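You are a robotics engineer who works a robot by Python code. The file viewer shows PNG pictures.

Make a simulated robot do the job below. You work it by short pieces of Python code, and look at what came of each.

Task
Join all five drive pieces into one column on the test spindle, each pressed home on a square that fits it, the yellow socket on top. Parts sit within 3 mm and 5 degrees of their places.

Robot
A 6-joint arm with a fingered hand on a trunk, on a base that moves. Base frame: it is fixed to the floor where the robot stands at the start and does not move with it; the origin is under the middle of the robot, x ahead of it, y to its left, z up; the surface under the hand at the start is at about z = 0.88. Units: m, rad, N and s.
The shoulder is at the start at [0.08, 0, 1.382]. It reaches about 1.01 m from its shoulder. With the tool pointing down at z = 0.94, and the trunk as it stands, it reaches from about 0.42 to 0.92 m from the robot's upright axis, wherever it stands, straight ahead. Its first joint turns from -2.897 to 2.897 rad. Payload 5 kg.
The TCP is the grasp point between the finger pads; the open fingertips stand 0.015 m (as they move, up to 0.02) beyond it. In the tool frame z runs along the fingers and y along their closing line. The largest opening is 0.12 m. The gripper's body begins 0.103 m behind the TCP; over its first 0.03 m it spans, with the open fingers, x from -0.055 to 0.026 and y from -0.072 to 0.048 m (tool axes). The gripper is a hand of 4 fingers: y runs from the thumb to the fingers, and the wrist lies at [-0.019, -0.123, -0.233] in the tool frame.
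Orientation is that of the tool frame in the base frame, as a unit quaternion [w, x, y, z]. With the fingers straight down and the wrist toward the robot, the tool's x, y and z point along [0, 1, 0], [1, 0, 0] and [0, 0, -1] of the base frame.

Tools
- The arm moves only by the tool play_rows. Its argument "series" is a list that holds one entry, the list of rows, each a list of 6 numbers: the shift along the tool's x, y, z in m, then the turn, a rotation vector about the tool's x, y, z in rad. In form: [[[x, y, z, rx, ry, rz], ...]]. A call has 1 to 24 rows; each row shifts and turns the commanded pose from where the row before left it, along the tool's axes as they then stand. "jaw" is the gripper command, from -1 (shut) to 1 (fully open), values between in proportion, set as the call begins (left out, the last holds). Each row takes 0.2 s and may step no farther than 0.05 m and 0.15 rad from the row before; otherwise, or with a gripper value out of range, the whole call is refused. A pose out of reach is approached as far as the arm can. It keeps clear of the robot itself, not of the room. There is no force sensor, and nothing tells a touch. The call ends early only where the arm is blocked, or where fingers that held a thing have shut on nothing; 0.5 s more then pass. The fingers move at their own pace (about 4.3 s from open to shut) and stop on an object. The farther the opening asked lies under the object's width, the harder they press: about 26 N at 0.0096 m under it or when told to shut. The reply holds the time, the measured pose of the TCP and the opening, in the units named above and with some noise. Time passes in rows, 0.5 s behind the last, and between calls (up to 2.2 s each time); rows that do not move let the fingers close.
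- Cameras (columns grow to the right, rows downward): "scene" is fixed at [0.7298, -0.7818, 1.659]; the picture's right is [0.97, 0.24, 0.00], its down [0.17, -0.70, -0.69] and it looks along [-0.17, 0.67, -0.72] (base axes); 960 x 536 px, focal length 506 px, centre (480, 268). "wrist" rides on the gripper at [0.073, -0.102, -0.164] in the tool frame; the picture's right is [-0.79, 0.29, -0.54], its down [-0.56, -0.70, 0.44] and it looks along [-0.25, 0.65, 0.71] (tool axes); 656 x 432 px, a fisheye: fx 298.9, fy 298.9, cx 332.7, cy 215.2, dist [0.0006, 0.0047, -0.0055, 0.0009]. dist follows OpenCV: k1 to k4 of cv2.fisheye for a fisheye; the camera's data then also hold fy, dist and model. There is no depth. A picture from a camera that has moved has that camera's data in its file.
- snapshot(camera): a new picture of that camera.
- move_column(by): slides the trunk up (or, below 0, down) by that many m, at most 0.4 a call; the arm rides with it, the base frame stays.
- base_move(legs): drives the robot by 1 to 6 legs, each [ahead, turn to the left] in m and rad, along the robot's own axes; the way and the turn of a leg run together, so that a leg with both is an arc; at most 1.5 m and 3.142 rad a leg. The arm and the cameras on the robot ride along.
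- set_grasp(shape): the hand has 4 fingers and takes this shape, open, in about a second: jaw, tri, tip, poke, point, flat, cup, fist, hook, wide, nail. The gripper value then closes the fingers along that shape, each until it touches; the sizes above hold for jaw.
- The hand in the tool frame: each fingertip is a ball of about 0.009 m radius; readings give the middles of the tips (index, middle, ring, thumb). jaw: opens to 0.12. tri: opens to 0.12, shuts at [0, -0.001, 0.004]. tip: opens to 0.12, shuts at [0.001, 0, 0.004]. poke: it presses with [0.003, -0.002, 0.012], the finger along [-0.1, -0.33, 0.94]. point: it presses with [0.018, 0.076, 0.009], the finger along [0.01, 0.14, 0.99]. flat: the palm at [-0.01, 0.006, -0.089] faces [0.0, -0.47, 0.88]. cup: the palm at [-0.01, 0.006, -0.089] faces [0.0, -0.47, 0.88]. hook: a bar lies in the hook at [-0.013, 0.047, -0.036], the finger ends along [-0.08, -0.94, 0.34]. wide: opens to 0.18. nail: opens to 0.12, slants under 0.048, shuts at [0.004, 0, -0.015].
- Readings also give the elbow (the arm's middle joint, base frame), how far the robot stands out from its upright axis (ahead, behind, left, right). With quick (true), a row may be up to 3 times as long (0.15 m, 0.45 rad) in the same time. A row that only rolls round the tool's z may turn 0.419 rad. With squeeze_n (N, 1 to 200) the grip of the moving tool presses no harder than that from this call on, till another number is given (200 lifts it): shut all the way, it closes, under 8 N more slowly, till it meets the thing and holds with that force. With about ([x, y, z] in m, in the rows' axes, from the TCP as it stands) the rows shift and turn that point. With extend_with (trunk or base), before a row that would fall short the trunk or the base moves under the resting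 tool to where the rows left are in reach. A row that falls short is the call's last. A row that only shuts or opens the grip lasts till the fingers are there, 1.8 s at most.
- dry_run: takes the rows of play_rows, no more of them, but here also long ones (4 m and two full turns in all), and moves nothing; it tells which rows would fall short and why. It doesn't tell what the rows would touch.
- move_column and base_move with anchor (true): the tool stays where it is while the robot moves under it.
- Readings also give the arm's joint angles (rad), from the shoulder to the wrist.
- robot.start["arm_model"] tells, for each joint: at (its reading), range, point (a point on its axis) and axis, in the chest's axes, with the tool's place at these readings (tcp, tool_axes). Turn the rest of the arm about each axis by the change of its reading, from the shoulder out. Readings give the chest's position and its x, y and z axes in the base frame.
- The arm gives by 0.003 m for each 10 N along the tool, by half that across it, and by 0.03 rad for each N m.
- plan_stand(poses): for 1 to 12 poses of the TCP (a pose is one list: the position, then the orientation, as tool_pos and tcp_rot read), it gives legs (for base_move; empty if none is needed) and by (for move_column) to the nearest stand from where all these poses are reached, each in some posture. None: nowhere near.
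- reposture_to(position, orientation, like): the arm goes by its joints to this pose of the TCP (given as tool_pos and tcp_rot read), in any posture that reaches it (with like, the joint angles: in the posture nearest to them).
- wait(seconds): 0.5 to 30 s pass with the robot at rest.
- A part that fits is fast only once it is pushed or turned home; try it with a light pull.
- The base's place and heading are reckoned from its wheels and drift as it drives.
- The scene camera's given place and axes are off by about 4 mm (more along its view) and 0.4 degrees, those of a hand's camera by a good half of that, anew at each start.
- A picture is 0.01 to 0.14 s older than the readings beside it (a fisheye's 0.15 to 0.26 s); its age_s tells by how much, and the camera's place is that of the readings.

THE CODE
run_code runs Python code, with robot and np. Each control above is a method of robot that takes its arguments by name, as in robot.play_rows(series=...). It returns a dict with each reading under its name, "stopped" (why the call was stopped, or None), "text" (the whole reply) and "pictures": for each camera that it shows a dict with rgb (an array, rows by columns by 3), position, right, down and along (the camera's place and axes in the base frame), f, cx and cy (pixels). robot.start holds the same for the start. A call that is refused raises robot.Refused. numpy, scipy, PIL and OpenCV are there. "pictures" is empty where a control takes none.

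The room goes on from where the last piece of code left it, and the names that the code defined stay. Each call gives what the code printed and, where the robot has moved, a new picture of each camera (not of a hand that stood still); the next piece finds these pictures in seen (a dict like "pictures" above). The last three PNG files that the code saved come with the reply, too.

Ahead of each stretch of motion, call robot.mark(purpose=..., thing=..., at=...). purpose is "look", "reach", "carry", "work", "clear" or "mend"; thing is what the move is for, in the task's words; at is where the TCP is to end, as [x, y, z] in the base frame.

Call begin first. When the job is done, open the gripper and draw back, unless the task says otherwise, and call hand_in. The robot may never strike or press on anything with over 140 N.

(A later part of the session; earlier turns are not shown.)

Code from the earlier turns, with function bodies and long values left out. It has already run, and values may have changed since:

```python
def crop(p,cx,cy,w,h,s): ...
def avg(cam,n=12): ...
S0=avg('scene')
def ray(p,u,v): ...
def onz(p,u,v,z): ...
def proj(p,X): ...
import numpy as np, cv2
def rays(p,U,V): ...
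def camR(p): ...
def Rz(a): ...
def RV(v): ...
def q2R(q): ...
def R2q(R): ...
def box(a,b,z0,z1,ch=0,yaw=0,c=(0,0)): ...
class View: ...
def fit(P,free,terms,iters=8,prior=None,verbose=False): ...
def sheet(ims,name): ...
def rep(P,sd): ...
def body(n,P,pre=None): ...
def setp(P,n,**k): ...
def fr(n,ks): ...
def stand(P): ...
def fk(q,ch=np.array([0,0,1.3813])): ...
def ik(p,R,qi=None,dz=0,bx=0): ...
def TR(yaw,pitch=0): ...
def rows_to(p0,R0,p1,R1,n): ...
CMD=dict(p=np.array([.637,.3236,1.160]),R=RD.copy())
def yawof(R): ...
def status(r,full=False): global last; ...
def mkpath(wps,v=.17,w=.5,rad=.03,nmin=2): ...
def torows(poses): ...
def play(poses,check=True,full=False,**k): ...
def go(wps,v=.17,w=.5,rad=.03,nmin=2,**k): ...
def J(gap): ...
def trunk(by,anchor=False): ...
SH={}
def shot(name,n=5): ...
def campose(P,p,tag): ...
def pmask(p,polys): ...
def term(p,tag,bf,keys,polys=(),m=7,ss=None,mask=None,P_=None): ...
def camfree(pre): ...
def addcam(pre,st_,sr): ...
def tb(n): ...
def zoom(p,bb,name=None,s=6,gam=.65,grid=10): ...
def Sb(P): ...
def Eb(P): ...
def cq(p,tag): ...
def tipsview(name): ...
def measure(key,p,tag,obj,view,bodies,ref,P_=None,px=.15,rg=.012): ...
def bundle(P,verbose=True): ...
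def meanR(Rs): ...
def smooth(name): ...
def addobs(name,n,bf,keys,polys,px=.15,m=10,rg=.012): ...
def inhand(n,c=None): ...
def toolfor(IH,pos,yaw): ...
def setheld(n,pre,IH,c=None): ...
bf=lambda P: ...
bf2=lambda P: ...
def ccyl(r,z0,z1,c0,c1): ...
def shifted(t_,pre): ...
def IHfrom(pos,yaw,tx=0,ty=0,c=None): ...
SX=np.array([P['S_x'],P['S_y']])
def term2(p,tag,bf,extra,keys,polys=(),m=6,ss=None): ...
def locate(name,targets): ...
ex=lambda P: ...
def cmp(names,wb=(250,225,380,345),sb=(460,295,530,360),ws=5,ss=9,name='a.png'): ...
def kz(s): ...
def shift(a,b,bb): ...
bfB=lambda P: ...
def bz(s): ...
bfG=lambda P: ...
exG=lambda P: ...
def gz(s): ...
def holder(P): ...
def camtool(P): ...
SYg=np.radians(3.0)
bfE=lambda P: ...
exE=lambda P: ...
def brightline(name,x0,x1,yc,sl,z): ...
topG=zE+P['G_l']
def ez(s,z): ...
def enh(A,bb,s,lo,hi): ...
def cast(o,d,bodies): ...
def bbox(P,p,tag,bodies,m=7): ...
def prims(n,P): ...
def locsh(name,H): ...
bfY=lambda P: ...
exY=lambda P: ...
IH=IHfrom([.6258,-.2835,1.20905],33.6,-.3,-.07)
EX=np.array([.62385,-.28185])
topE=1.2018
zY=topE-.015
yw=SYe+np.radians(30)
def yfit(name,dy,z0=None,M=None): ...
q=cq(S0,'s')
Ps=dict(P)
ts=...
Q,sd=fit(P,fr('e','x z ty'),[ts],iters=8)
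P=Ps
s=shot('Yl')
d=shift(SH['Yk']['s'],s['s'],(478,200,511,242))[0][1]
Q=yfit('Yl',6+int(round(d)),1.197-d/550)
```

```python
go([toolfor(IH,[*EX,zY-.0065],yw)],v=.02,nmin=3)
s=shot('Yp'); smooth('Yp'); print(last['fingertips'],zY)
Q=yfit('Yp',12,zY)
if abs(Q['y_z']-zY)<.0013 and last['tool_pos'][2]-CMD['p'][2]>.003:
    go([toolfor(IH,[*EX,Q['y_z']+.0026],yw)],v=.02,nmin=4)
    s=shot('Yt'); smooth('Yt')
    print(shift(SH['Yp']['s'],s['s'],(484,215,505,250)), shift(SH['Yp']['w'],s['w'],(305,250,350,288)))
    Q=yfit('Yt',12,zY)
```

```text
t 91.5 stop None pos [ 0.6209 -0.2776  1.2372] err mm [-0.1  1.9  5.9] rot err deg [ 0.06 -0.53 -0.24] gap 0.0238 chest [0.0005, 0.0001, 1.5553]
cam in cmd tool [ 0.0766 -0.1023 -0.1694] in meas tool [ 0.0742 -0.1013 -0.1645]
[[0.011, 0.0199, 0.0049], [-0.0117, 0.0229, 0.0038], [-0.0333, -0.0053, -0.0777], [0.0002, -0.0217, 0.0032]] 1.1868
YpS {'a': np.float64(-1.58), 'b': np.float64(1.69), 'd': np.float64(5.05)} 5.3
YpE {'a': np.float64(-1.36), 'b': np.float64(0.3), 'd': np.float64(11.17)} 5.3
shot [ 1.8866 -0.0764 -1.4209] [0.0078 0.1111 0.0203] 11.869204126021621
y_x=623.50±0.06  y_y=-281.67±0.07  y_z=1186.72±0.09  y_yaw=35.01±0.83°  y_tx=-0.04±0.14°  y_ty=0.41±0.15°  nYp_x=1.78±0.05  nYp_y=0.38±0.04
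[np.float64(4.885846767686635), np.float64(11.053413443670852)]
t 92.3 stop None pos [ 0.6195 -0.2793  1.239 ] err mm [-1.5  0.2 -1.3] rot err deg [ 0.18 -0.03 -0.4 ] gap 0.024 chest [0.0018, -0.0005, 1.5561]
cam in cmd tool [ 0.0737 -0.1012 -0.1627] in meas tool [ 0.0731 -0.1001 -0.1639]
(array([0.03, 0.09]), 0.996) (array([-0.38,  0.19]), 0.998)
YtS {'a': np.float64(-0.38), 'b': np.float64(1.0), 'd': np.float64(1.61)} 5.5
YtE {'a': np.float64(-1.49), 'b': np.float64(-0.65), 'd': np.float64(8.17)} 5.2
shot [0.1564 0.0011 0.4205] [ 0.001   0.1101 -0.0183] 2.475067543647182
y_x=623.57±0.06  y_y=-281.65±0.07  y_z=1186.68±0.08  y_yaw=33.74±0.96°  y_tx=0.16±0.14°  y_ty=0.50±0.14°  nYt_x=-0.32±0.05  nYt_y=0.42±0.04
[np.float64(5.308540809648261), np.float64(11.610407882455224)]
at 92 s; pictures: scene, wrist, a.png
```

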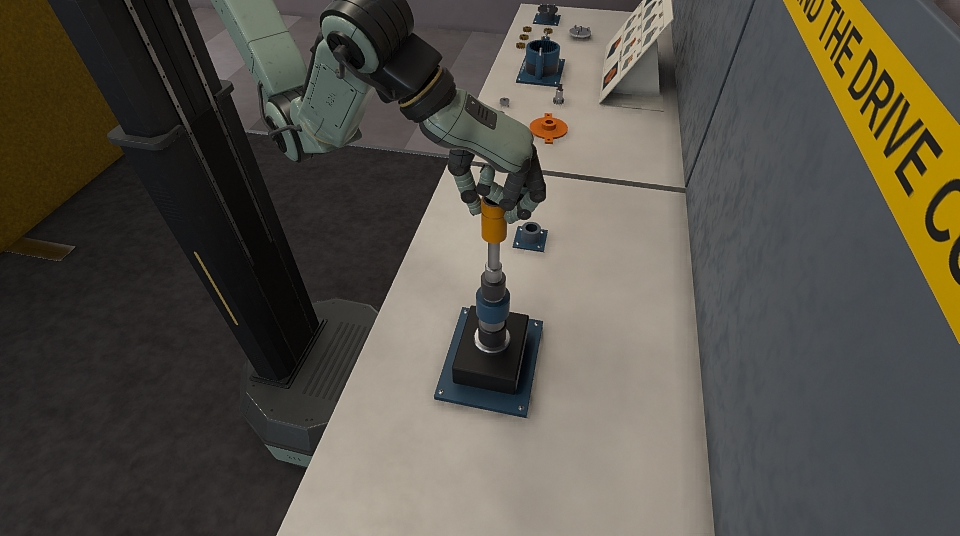

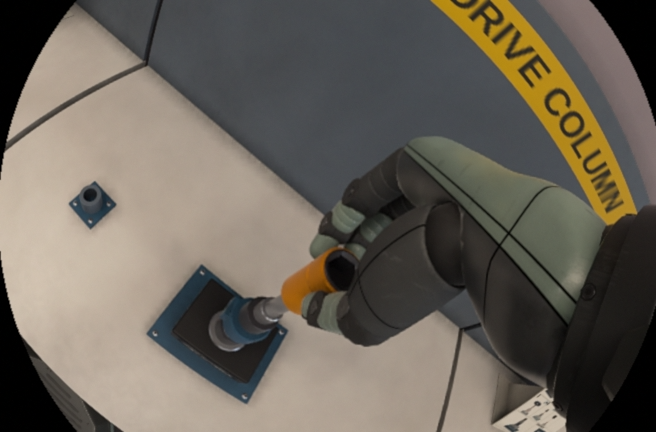

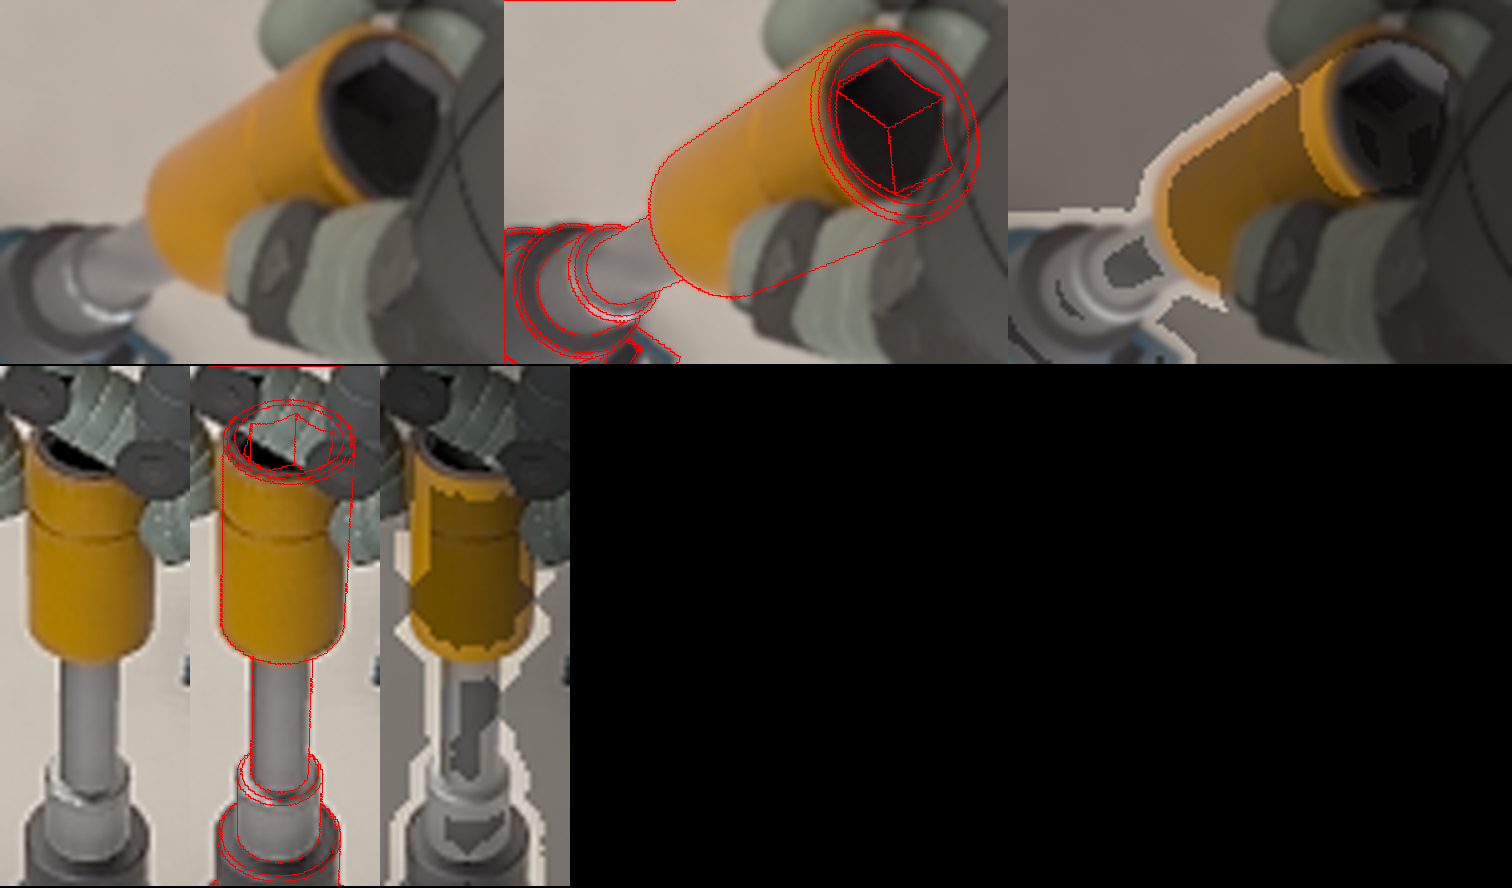

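```python
end=np.array([.635,-.11,1.29])
print(ik(CMD['p']+[0,0,.048],TR(4),dz=.175)[2],ik(end,TR(0,6),dz=.175)[2])
robot.mark(purpose='clear',thing='yellow socket',at=list(end))
play([(CMD['p'],CMD['R'])],jaw=J(.052))
s=shot('Yr',2); print('hand springs by px',shift(SH['Yt']['s'],s['s'],(425,95,535,165)),'socket',shift(SH['Yt']['s'],s['s'],(484,222,505,250)))
up=CMD['p']+[0,0,.048]
go([(up,TR(4)),(end,TR(0,6))],v=.13,rad=.015,jaw=1)
s=shot('end',3)
setp(P,'y',x=EX[0],y=EX[1],z=zY,yaw=yw,tx=0,ty=0)
allb=lambda P:[body('K',P,'k'),body('B',P,'b'),body('G',P,'g'),body('E',P,'e'),body('Y',P,'y')]
t_=term2(s['s'],'s',allb,Sb,list('kbgey'),[[(511,215),(511,255),(550,255),(550,215)]],m=6,ss=4)
F={}
for n in 'kbgey': F.update(fr(n,'x z'))
Q,sd=fit(P,F,[t_],iters=8); rep(Q,sd)
print('gaps mm',[round(1e3*v,2) for v in(Q['k_z']-Q['S_z'],Q['b_z']-Q['k_z']-Q['K_h'],Q['g_z']-Q['b_z']-Q['B_h'],Q['e_z']-Q['g_z']-Q['G_h'],Q['y_z']-Q['e_z']-Q['E_h'])])
sheet([t_[0].show(900)],'a.png')
```

```text
0.04723159876417293 0.07525459768532206
t 93.9 stop None pos [ 0.62   -0.279   1.2407] err mm [-1.   0.5  0.4] rot err deg [ 0.27 -0.11 -0.08] gap 0.0527 chest [0.0011, -0.0011, 1.5553]
cam in cmd tool [ 0.075  -0.1022 -0.1657] in meas tool [ 0.0749 -0.1009 -0.1653]
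hand springs by px (array([-0.58, -2.23]), 0.916) socket (array([0.15, 0.13]), 0.989)
t 97.1 stop None pos [ 0.6345 -0.1102  1.29  ] err mm [-0.5 -0.2  0. ] rot err deg [ 0.08 -0.08  0.09] gap 0.1178 chest [0.0011, -0.001, 1.5553]
cam in cmd tool [ 0.0733 -0.1028 -0.1652] in meas tool [ 0.0739 -0.102  -0.1652]
k_x=624.02±0.05  k_z=950.68±0.13  b_x=623.85±0.04  b_z=991.62±0.11  g_x=623.91±0.05  g_z=1067.46±0.16  e_x=623.65±0.05  e_z=1101.29±0.14  y_x=623.87±0.03  y_z=1186.73±0.06
gaps mm [np.float64(-0.02), np.float64(1.27), np.float64(0.92), np.float64(-0.13), np.float64(0.14)]
at 97 s; pictures: scene, wrist, a.png
```

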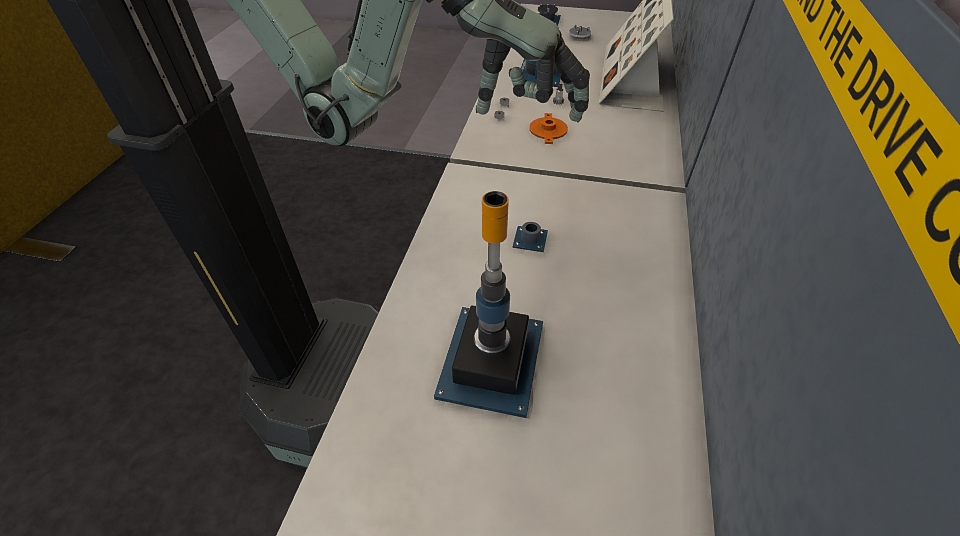

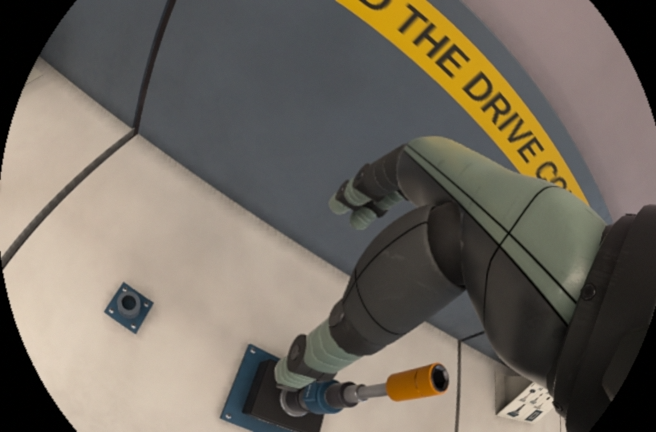

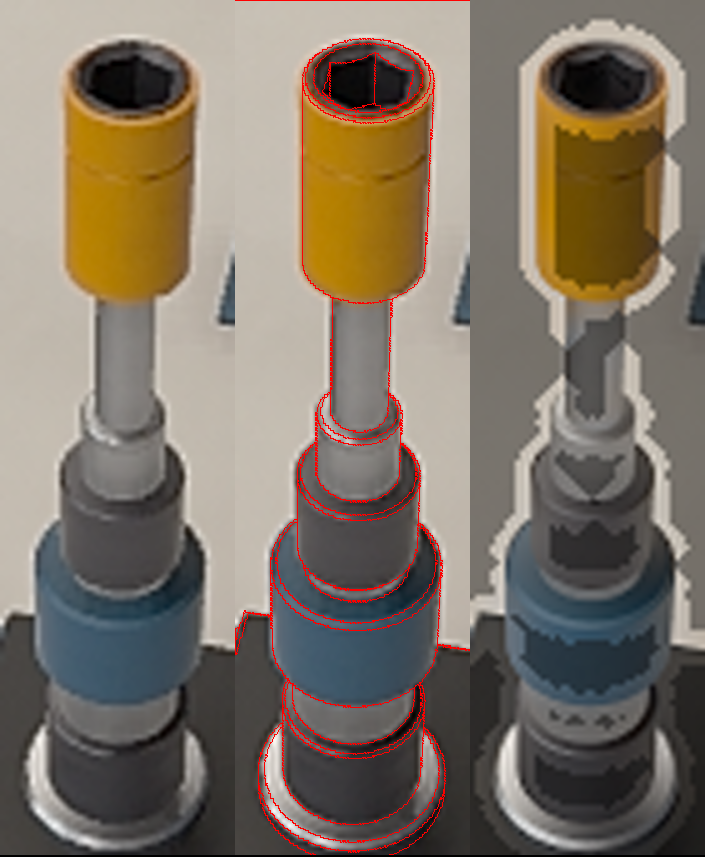

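Request:
hand_in()

```text
Handed in.
```

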